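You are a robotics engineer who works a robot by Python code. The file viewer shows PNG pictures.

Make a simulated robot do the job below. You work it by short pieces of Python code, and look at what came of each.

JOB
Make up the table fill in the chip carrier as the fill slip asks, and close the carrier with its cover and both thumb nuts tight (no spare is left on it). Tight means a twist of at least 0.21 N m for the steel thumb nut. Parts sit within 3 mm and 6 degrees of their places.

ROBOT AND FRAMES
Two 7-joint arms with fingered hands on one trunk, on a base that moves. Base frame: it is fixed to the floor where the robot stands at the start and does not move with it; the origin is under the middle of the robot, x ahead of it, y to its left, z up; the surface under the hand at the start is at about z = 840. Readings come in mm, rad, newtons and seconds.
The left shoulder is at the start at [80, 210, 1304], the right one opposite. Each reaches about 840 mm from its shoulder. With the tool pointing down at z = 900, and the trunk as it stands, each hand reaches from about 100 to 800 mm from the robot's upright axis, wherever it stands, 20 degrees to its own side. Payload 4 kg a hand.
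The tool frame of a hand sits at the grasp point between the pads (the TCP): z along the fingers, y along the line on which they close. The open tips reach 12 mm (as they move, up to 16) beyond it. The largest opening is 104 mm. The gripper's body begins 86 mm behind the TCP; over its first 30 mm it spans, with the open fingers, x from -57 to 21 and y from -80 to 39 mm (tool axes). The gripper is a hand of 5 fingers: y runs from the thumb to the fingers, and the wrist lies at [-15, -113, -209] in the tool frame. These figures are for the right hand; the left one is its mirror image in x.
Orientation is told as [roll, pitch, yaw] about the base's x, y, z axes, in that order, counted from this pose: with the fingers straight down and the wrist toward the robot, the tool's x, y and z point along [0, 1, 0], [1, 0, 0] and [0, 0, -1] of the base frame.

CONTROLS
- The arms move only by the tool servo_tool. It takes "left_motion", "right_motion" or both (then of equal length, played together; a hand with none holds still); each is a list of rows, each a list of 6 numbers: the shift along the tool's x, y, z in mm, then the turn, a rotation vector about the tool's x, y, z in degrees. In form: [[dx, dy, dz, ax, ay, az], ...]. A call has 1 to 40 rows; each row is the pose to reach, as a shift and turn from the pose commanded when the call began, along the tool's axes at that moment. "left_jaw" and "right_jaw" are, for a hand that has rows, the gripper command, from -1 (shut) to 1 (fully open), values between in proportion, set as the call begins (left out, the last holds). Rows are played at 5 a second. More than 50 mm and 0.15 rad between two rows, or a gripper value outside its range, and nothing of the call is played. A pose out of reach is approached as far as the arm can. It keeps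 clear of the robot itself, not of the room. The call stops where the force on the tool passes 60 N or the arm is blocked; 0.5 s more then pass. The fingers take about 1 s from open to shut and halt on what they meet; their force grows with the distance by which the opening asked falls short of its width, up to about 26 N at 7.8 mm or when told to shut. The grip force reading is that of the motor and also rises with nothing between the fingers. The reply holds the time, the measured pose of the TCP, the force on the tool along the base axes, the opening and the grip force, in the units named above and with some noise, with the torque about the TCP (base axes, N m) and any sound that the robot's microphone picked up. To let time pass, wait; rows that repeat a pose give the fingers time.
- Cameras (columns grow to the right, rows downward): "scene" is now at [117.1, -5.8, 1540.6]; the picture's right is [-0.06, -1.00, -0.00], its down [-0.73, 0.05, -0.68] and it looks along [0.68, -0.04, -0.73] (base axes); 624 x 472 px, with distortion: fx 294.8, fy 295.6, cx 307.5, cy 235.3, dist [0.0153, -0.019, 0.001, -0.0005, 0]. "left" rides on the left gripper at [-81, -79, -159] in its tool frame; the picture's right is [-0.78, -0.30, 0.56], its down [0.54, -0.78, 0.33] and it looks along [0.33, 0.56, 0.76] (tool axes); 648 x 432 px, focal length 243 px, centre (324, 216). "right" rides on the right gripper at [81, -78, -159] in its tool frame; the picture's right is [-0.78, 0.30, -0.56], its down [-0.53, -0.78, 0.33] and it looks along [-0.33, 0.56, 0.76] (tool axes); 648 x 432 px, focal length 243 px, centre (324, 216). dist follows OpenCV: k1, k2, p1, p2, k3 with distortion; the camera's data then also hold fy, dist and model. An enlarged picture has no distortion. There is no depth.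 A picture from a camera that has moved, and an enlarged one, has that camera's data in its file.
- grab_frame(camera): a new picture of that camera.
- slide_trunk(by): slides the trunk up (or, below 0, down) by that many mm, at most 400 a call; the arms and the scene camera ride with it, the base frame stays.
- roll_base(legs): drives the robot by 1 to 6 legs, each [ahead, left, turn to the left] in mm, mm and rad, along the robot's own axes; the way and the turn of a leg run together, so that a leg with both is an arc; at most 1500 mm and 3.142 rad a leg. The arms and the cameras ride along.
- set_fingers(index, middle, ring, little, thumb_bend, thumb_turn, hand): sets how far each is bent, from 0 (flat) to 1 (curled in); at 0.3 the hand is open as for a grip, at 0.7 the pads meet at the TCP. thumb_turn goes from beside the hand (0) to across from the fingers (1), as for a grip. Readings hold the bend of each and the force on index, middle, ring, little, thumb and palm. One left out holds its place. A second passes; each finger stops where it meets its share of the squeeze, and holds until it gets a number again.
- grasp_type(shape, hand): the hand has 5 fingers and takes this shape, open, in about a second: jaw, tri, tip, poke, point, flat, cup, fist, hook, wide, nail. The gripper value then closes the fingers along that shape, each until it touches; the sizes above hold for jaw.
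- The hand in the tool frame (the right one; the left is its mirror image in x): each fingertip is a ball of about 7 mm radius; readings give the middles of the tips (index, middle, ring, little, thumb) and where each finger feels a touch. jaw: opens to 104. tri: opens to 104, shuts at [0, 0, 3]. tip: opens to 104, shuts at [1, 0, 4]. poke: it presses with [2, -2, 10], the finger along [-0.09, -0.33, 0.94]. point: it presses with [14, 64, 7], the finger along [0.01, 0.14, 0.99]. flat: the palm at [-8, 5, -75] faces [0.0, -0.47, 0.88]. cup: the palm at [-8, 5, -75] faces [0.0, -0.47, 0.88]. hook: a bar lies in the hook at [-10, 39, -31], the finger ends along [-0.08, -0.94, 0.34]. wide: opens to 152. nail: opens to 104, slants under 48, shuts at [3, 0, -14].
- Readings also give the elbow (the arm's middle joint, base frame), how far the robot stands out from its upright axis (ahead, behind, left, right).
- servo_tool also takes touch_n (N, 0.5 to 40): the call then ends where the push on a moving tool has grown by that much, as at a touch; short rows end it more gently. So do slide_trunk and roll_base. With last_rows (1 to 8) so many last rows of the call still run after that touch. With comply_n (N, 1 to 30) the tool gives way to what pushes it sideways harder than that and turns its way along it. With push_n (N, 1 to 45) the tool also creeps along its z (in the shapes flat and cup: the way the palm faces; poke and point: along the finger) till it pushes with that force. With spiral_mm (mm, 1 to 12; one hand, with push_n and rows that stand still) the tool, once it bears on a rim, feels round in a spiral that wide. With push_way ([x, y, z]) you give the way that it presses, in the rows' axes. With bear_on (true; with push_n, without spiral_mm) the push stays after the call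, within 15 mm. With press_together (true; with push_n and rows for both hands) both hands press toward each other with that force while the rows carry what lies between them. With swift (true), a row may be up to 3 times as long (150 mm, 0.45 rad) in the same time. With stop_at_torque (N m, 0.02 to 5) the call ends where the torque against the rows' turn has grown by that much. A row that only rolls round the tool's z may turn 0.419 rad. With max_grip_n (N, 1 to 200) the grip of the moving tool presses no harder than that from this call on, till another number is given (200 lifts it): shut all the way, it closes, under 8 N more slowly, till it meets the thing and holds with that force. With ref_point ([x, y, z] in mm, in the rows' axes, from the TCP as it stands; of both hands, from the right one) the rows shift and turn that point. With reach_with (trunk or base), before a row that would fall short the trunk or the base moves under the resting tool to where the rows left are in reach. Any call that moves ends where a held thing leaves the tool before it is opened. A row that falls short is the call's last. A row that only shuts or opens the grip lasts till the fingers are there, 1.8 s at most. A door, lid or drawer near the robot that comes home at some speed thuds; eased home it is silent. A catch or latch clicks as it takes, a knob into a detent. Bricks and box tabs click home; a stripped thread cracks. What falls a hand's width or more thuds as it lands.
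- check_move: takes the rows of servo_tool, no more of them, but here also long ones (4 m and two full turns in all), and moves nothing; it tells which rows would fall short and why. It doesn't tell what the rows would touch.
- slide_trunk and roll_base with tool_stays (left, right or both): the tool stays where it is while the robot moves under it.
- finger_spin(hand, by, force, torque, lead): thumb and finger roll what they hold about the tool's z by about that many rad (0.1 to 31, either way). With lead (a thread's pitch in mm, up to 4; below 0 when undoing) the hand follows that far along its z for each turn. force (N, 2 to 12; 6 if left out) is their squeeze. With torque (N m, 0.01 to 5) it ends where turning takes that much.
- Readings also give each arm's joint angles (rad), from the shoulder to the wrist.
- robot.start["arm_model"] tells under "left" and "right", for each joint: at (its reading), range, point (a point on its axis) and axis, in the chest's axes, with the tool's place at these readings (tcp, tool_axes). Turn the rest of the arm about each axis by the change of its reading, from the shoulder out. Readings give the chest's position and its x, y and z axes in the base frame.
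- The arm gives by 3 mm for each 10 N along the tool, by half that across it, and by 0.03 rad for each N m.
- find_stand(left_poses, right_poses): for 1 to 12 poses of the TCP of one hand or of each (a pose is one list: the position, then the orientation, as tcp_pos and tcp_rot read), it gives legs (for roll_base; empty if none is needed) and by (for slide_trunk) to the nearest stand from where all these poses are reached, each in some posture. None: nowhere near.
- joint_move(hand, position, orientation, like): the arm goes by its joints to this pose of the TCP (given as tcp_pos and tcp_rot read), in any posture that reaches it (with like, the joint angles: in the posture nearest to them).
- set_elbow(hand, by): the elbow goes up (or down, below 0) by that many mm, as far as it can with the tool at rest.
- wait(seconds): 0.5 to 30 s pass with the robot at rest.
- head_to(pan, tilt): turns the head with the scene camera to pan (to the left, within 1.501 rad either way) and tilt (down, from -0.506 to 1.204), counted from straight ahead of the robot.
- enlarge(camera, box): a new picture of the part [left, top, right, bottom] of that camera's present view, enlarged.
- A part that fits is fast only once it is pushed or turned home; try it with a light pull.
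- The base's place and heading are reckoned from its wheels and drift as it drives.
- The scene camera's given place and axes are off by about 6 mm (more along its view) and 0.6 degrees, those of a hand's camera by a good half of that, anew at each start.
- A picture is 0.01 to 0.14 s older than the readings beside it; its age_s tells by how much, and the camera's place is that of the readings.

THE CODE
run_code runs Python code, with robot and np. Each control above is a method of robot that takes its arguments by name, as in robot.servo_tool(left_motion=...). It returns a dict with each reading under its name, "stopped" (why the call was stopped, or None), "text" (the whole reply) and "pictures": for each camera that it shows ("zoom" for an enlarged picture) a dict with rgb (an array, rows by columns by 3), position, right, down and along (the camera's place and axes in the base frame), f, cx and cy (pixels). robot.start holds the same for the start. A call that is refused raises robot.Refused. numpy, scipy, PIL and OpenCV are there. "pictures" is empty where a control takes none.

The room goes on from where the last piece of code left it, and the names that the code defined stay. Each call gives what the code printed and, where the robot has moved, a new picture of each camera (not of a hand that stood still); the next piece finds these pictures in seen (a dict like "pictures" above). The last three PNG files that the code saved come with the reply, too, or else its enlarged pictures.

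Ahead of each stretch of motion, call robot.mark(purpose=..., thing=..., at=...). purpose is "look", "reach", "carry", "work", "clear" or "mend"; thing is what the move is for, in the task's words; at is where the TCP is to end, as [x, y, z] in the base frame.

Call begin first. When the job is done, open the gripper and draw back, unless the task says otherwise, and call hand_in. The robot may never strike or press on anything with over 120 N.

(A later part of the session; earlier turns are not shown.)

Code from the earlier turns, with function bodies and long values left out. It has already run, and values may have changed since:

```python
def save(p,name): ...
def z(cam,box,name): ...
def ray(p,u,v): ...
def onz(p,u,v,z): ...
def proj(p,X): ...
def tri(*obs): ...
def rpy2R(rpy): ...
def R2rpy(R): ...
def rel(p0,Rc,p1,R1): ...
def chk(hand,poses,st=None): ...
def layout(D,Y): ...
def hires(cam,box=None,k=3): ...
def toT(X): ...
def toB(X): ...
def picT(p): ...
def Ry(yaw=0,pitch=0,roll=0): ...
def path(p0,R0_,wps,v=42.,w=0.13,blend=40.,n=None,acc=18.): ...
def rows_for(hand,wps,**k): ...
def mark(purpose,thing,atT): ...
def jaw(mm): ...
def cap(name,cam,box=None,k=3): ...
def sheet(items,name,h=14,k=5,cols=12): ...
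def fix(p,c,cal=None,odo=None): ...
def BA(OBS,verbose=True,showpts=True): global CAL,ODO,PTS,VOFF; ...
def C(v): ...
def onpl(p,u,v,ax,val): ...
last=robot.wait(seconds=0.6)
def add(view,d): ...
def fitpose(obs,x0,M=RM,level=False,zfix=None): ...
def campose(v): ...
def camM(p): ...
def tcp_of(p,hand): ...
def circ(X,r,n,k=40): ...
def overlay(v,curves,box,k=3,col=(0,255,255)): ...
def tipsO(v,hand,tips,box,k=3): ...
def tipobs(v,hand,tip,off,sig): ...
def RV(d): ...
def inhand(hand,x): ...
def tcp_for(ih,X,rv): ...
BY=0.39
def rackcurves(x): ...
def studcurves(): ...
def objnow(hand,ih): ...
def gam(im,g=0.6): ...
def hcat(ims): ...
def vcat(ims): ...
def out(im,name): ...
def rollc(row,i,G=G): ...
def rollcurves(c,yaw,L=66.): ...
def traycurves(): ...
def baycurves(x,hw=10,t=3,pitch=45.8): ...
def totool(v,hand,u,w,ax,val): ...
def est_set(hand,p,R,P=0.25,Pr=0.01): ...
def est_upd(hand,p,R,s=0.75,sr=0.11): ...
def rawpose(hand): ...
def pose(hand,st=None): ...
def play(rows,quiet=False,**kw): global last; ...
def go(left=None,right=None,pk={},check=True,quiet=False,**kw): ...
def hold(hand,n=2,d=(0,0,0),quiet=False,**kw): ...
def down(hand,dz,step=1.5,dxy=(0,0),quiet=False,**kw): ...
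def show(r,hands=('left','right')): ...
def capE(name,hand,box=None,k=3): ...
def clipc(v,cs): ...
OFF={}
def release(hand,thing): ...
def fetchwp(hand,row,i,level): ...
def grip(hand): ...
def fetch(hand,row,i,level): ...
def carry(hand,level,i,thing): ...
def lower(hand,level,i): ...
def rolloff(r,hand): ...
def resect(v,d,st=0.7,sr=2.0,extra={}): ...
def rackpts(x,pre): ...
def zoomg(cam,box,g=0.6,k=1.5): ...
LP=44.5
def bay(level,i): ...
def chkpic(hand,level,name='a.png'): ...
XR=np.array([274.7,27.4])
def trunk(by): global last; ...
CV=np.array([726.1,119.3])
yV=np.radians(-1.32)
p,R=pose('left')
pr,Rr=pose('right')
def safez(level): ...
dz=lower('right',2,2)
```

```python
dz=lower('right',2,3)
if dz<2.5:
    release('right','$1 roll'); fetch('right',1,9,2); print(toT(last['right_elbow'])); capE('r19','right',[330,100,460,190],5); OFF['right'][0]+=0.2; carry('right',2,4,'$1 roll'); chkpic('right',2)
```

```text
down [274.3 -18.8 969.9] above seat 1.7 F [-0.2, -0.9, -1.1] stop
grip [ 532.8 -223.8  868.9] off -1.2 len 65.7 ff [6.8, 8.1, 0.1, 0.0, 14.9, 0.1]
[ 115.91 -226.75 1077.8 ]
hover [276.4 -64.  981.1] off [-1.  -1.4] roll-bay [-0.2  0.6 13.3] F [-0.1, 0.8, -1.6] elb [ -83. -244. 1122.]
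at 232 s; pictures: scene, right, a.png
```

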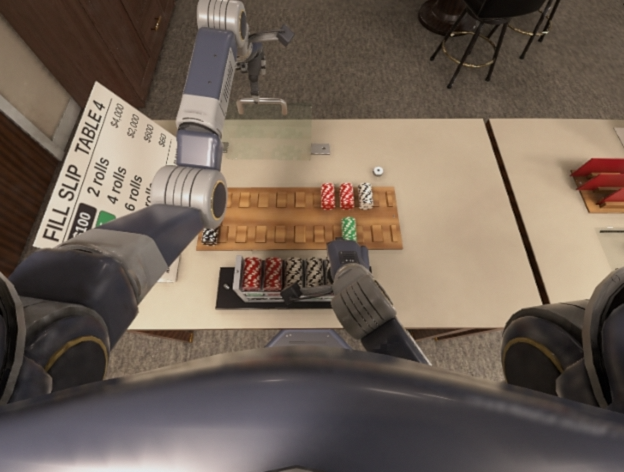

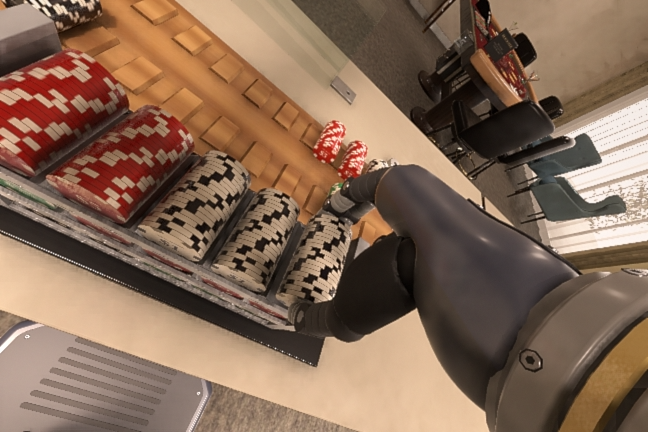

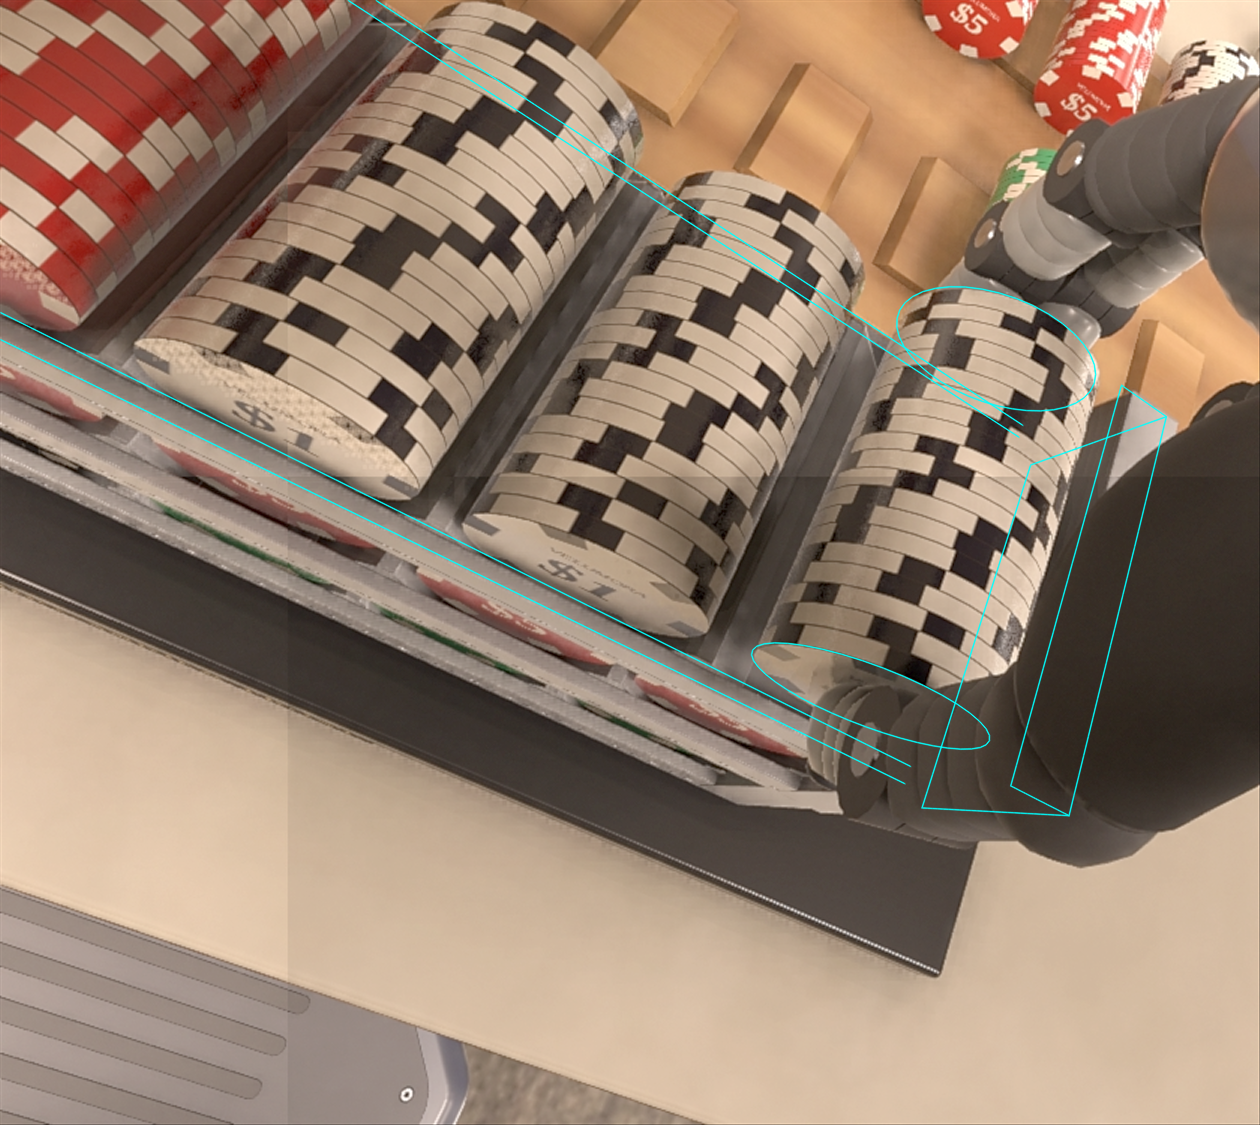

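```python
dz=lower('right',2,4)
if dz<2.5: release('right','$1 roll')
CW,CL,CH=42.5,133.2,147.0
def covercurves(x):
    R=RV(x[3:]); cs=[]
    for zz in (0,CH): cs.append(np.array([(CW,CL,zz),(CW,-CL,zz),(-CW,-CL,zz),(-CW,CL,zz),(CW,CL,zz)]))
    for s in (1,-1):
        cs.append(np.array([(19.5,s*CL,5.7),(19.5,s*194,5.7),(-19.5,s*194,5.7),(-19.5,s*CL,5.7)])); cs.append(circ([0,s*175,5.7],4.8,[0,0,1]))
    for yy in (-45,0,45): cs.append(circ([0,yy,187],7,[0,1,0]))
    return [c@R.T+x[:3] for c in cs]
xV=np.r_[CV,840,0,0,-1.32]
capE('l20','left',[270,150,600,400],3); p,R=pose('left')
out(overlay('l20',clipc('l20',covercurves(xV)),[0,0,990,750],1.7),'a.png')
obs=[(C('r15'),394/1.4,926/1.4),(C('r16'),309/1.2+200,1160/1.2),(C('l1'),1300,180),(C('r1'),801,416),(C('s2'),974,291)]
NR_,e=tri(*obs); print(NR_,e)
out(hcat([overlay('r19',[circ(NR_,14,[0,0,1]),circ(NR_,4.2,[0,0,1])],[0,0,400,300],2),overlay('r16',[circ(NR_,14,[0,0,1]),circ(NR_,4.2,[0,0,1])],[280,800,620,1020],2.5)]),'b.png')
```

```text
down [276.7 -65.  967. ] above seat -0.4 F [-0.3, 0.4, -1.0] stop
[ 632.7 -219.6  852.2] [0.3, 0.9, 0.1, 0.7, 0.5]
at 236 s; pictures: scene, right, a.png, b.png
```

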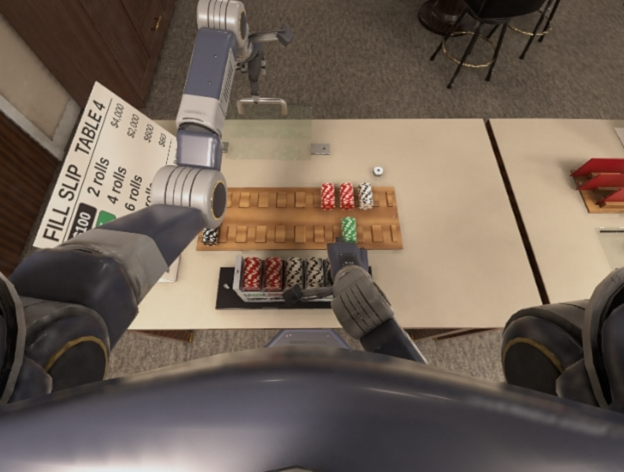

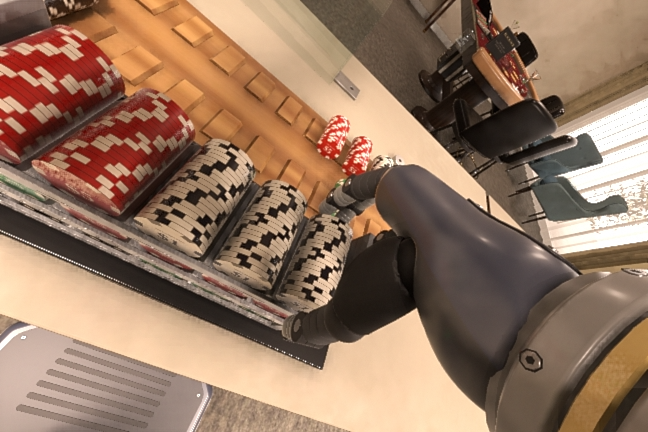

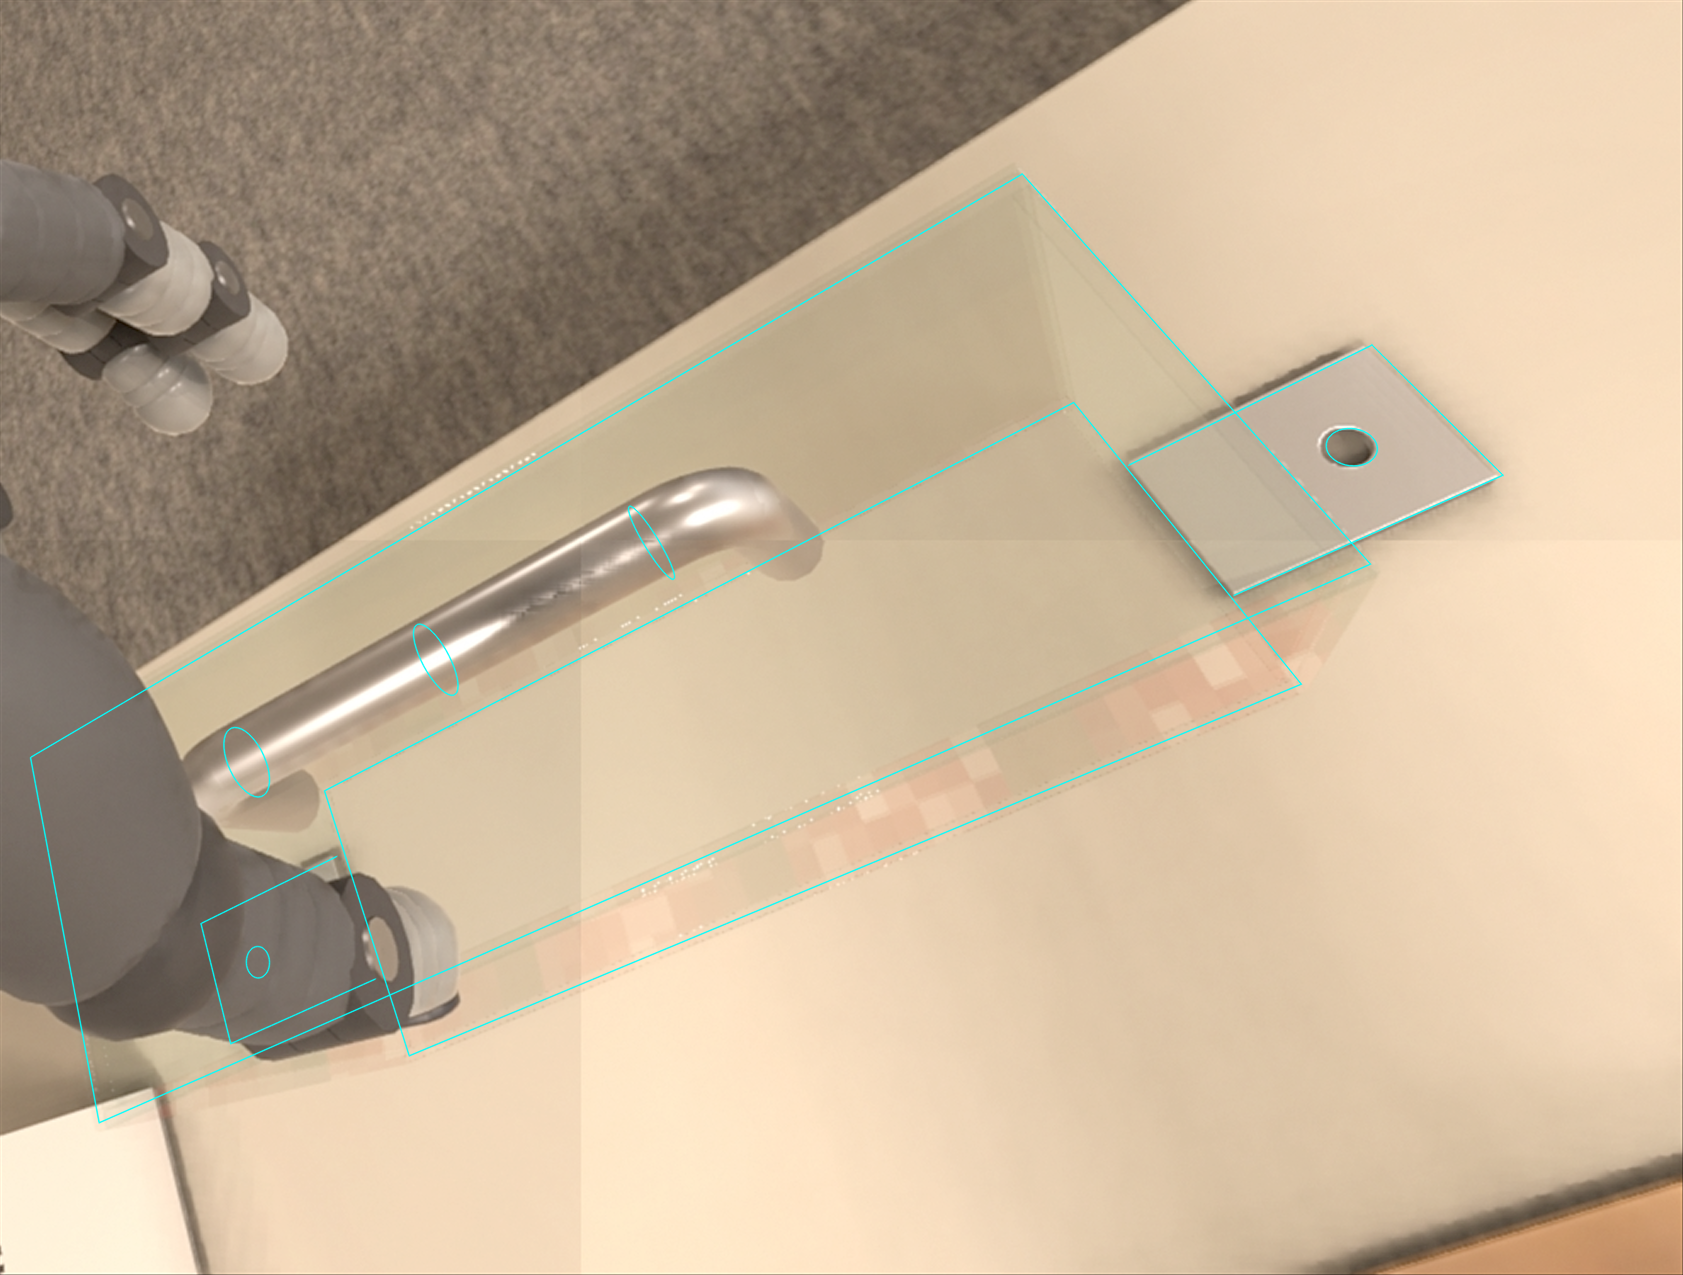

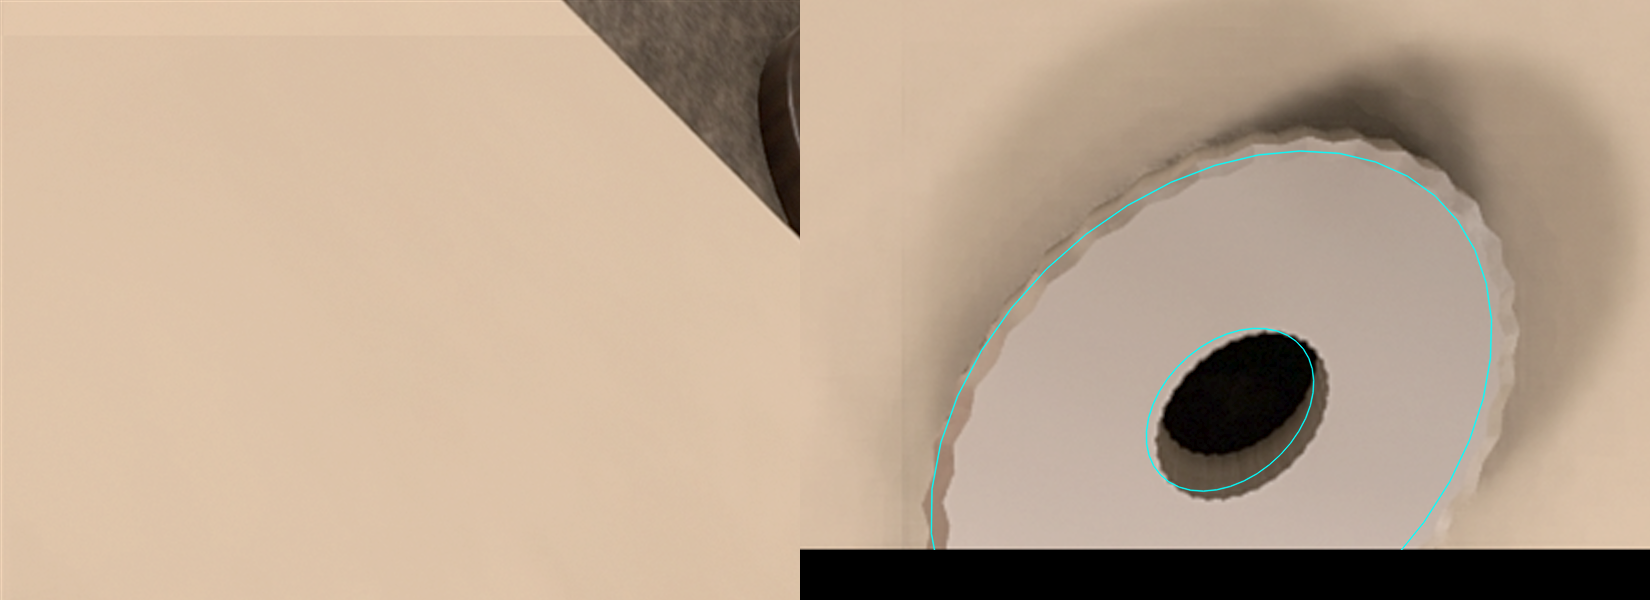

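```python
NR_=np.array([632.6,-220.0,852.0]); CW=43.7
p,R=pose('right')
mark('reach','cover',[*CV,1029])
go(right=[([p[0],p[1],1030],R,22),([NR_[0],NR_[1],985],Ry(0),60),([NR_[0],NR_[1],915],Ry(0))],left=[([*CV,1029],Ry(yV))],left_jaw=jaw(42),pk=dict(v=38,acc=10))
x3=np.r_[XR,852+2*LP,0,0,BY]
cap('s21','scene',[210,240,385,315],6); out(overlay('s21',rackcurves(x3)[:4]+[c for i in range(5) for c in rollcurves(bay(2,i),BY)],[0,30,1050,450],1.7),'a.png')
capE('l21','left',[270,150,600,400],3); p,R=pose('left'); tips=[last['left_fingertips'][i] for i in (0,1,4)]; print(tips)
out(overlay('l21',clipc('l21',covercurves(xV))+[circ(p+R@np.array(t),7,p+R@np.array(t)-C('l21')['position']) for t in tips],[0,0,990,750],1.5),'b.png')
```

```text
t=240.2 
  left T [ 725.8  117.8 1028.6] rpy [-0.17  0.11 -1.26] F [0.2, 0.0, -0.3] M [0.0, 0.02, -0.01] open 41.9 ff [0.1, 0.0, 0.0, 0.0, 0.0] elb [ 315.  177. 1189.]
  right T [ 632.4 -220.3  915.7] rpy [ 0.   -0.11  0.23] F [1.1, 0.4, -0.9] M [-0.03, 0.01, -0.02] open 82.6 ff [0.1, 0.0, 0.0, 0.1, 0.1] elb [ 215. -249. 1109.]
[[-9.1, 28.5, 3.9], [9.0, 28.3, 4.1], [-0.4, -28.6, 2.9]]
at 240 s; pictures: scene, right, left, a.png, b.png
```

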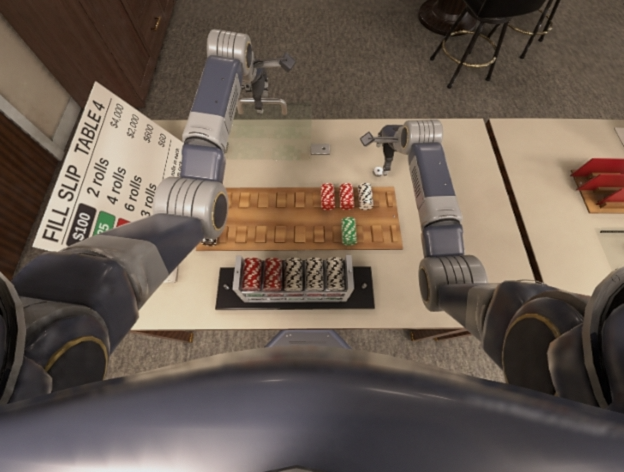

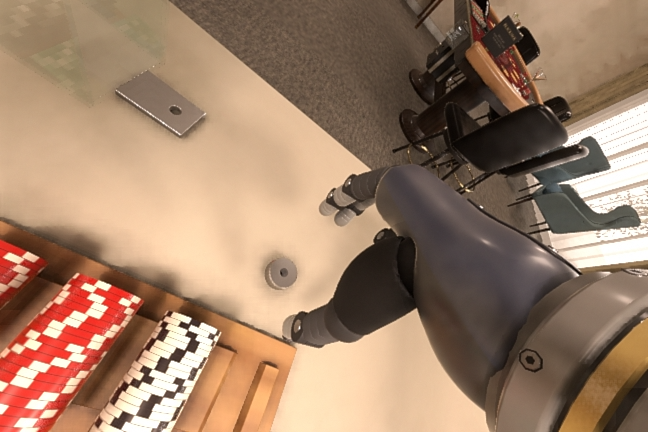

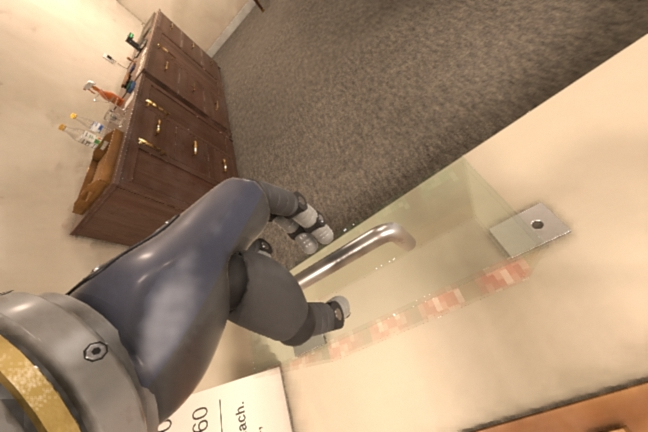

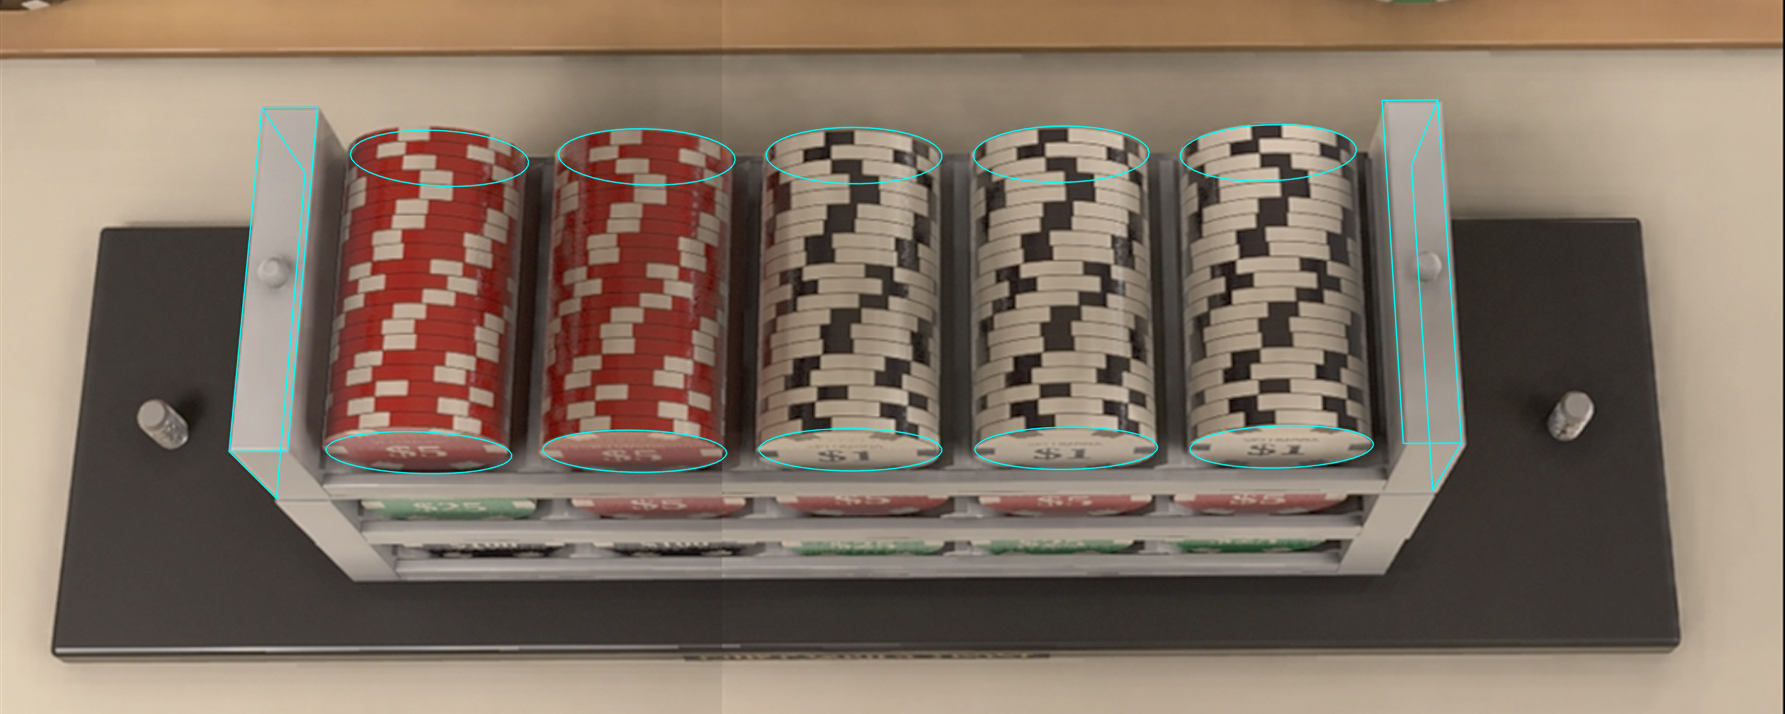

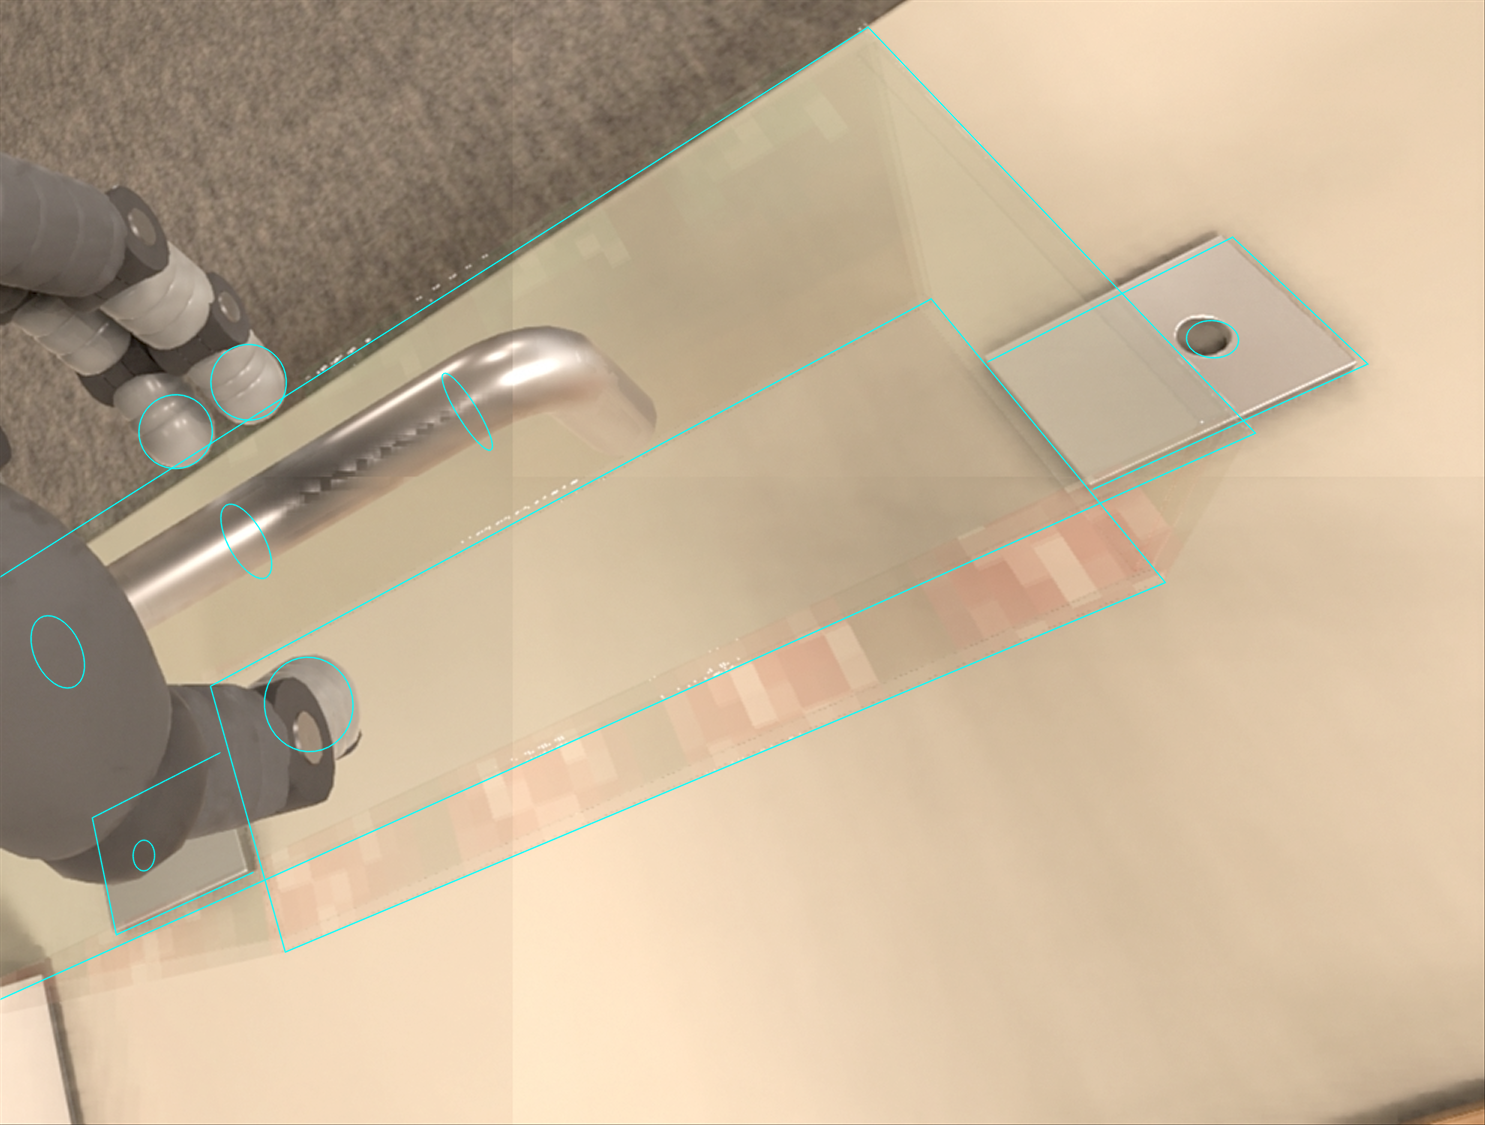

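```python
mark('reach','thumb nut',[NR_[0],NR_[1],852.5])
last=robot.grasp_type(shape='tip',hand='right'); print(last['right_fingertips'],last['right_bend'])
capE('r22','right',[240,230,348,302],6)
out(overlay('r22',[circ(NR_,14.6,[0,0,1]),circ(NR_,4.2,[0,0,1]),circ(NR_-[0,0,12],14.6,[0,0,1])],[100,100,450,400],3),'a.png')
```

```text
[[0.2, 58.4, 1.2], [-8.8, -3.7, -45.9], [-24.8, -7.3, -55.0], [-36.3, -8.3, -62.1], [0.0, -60.6, 2.3]] [0.3, 0.92, 0.95, 0.96, 0.29, 0.98]
at 241 s; pictures: scene, right, a.png
```

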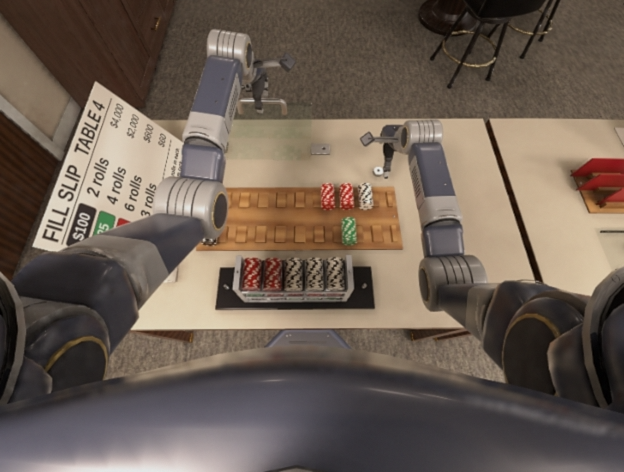

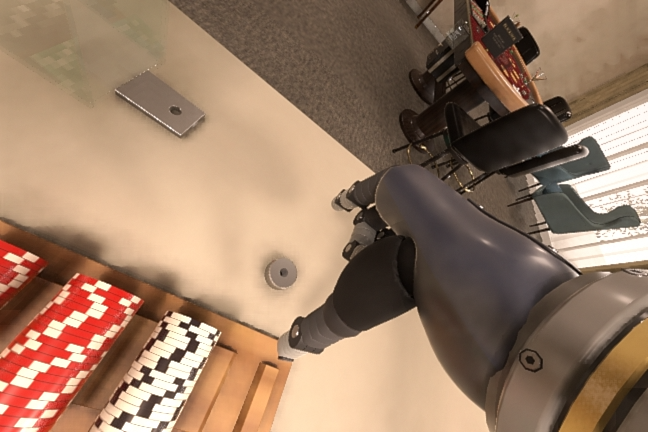

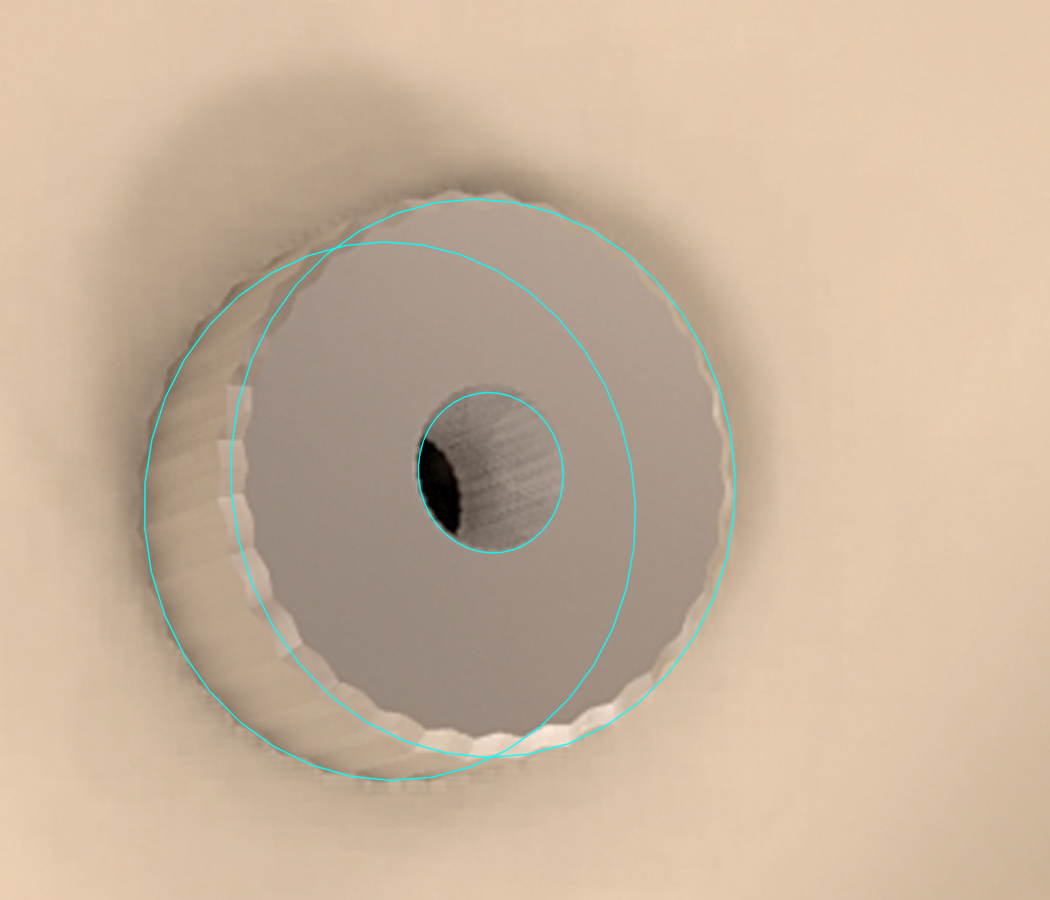

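```python
pl,Rl=pose('left')
go(right=[([NR_[0],NR_[1]-0.4,852.8],Ry(0))],left=[(pl,Rl)],right_jaw=jaw(43),left_jaw=-1,max_grip_n=200,pk=dict(v=14,acc=6))
print(last['right_fingertips'],last['left_fingertips'],last['left_grip_force'])
```

```text
t=243.6 
  left T [ 726.5  117.  1027.9] rpy [-0.17  0.4  -1.15] F [0.1, -1.4, -1.2] M [0.0, 0.0, -0.01] open 5.5 ff [14.2, 11.5, 0.0, 25.3, 0.0] elb [ 316.  175. 1191.]
   touch [[-10.7, 7.1, 3.2], [9.9, 7.1, 2.9], None, None, [0.3, -7.1, 1.6]]
  right T [ 632.3 -220.   853.7] rpy [ 0.06 -0.06 -0.29] F [-0.3, 0.1, 0.2] M [0.02, 0.03, 0.01] open 42.4 ff [0.0, 0.0, 0.0, 0.0, 0.0] elb [ 215. -243. 1108.]
[[-0.3, 28.4, 4.2], [-9.1, -3.6, -47.2], [-24.8, -7.3, -55.0], [-36.3, -8.3, -62.1], [-0.4, -30.6, 3.1]] [[-11.4, 10.0, 4.0], [10.0, 11.0, 4.2], [24.7, -6.9, -63.8], [36.5, -7.0, -69.4], [0.7, -10.9, 2.9]] 25.7
at 244 s; pictures: scene, right, left
```

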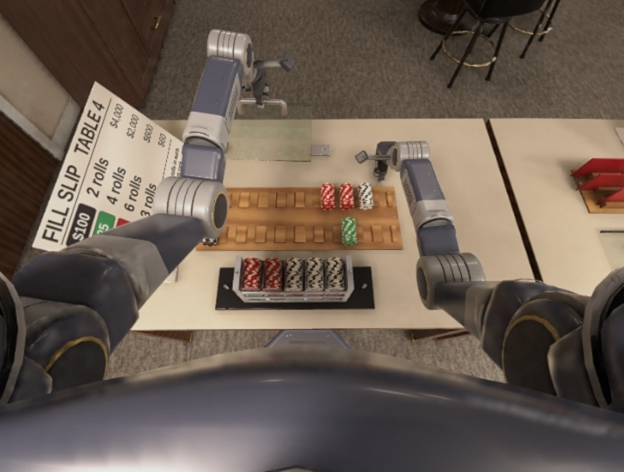

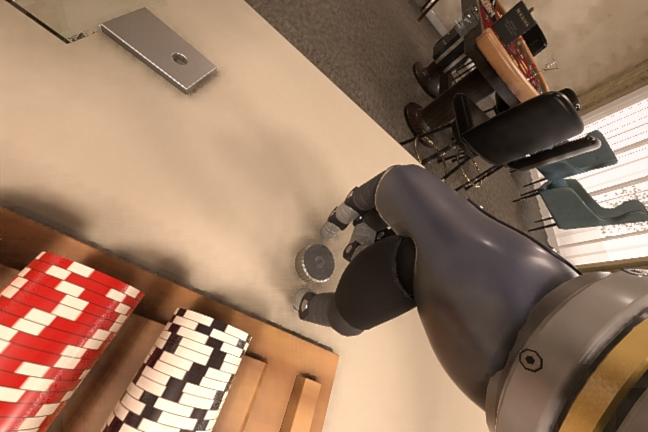

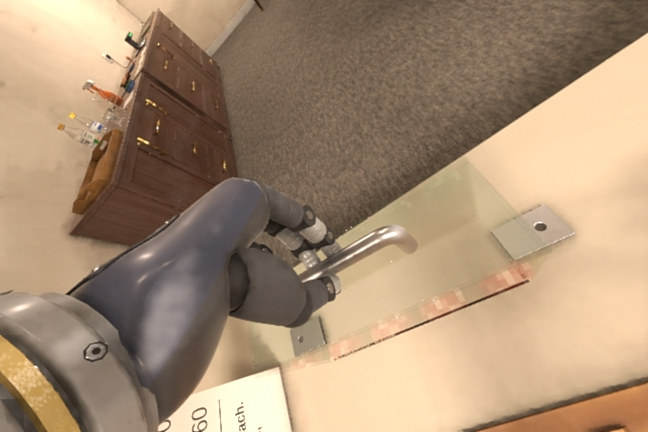

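```python
capE('l23','left',[270,150,600,400],3); capE('r23','right',[30,0,250,110],4); capE('r23b','right',[270,200,378,330],6)
out(overlay('l23',clipc('l23',covercurves(xV)),[0,0,990,750],1.5),'a.png')
p,R=pose('right'); tips=[last['right_fingertips'][i] for i in (0,4)]; print(p)
out(hcat([overlay('r23',clipc('r23',covercurves(xV)),[0,0,880,440],1.3),overlay('r23b',[circ(NR_,15,[0,0,1]),circ(NR_,4.2,[0,0,1])]+[circ(p+R@np.array(t),7,p+R@np.array(t)-C('r23b')['position']) for t in tips],[0,0,648,780],1)]),'b.png')
```

```text
[ 632.64 -220.28  852.79]
at 244 s; pictures: a.png, b.png
```

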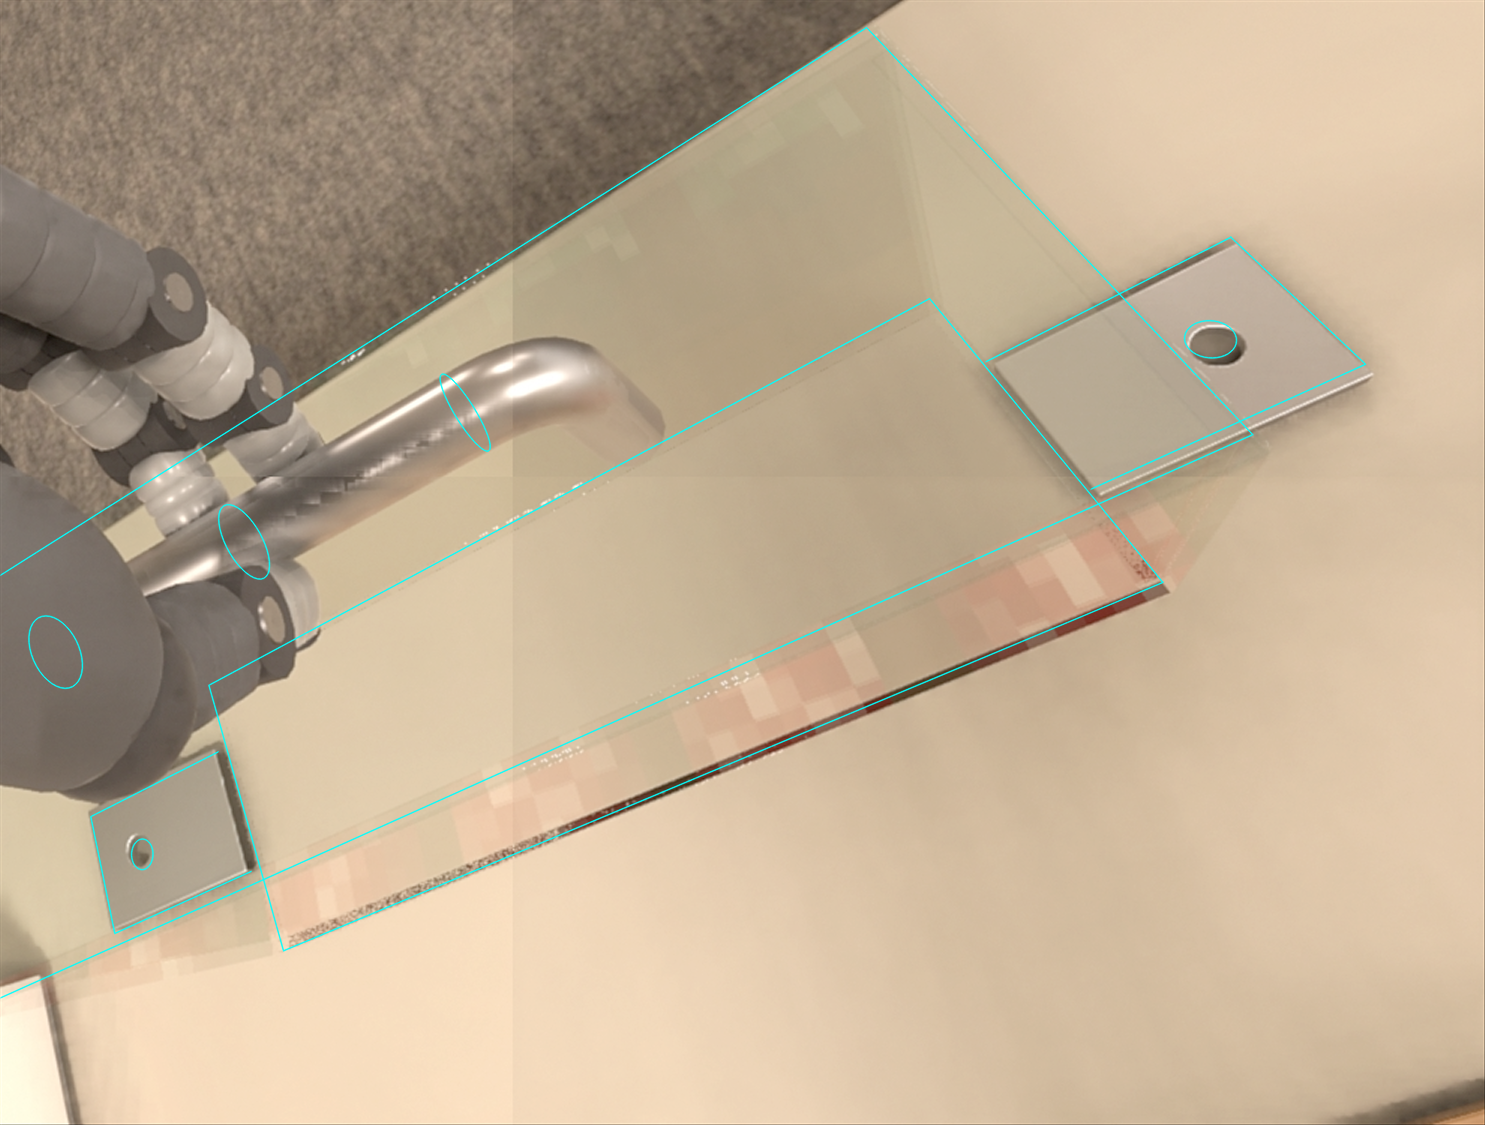

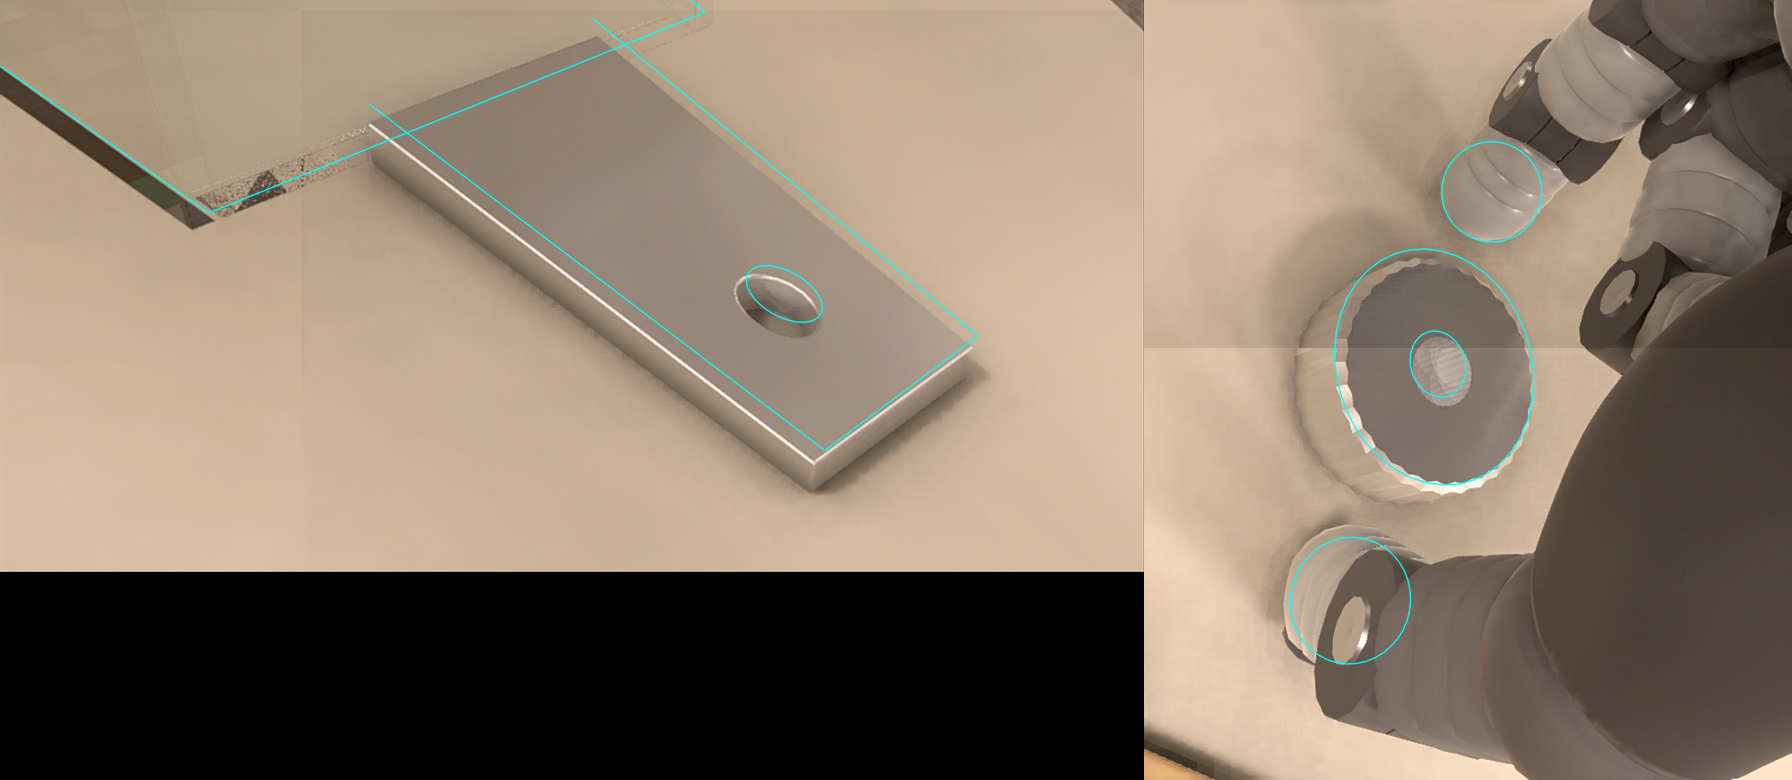

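```python
hold('right',1,(0,0,0.6),right_jaw=-1,max_grip_n=10); print(last['right_fingertips'],last['left_finger forces'],pose('right')[0])
capE('r24','right',[270,200,378,330],6)
p,R=pose('right'); out(overlay('r24',[circ([p[0],p[1],852],15,[0,0,1]),circ([p[0],p[1],852],4.2,[0,0,1])],[0,50,500,700],1.6),'a.png')
```

```text
t=245.1 
  right T [ 632.6 -219.7  853.4] rpy [ 0.06  0.06 -0.29] F [0.0, -0.8, -0.6] M [0.01, 0.03, 0.03] open 26.0 ff [9.1, 0.1, 0.0, 9.1, 0.0] elb [ 215. -243. 1108.]
   touch [[0.5, 13.0, 4.2], None, None, None, [-0.7, -15.9, 2.7]]
[[0.6, 18.4, 4.2], [-7.8, -3.9, -51.9], [-25.6, -7.4, -60.9], [-35.9, -8.3, -65.7], [0.1, -20.3, 3.0]] [13.1, 12.3, 0.0, 0.0, 24.4, 0.0] [ 632.74 -220.1   852.29]
at 245 s; pictures: scene, right, a.png
```

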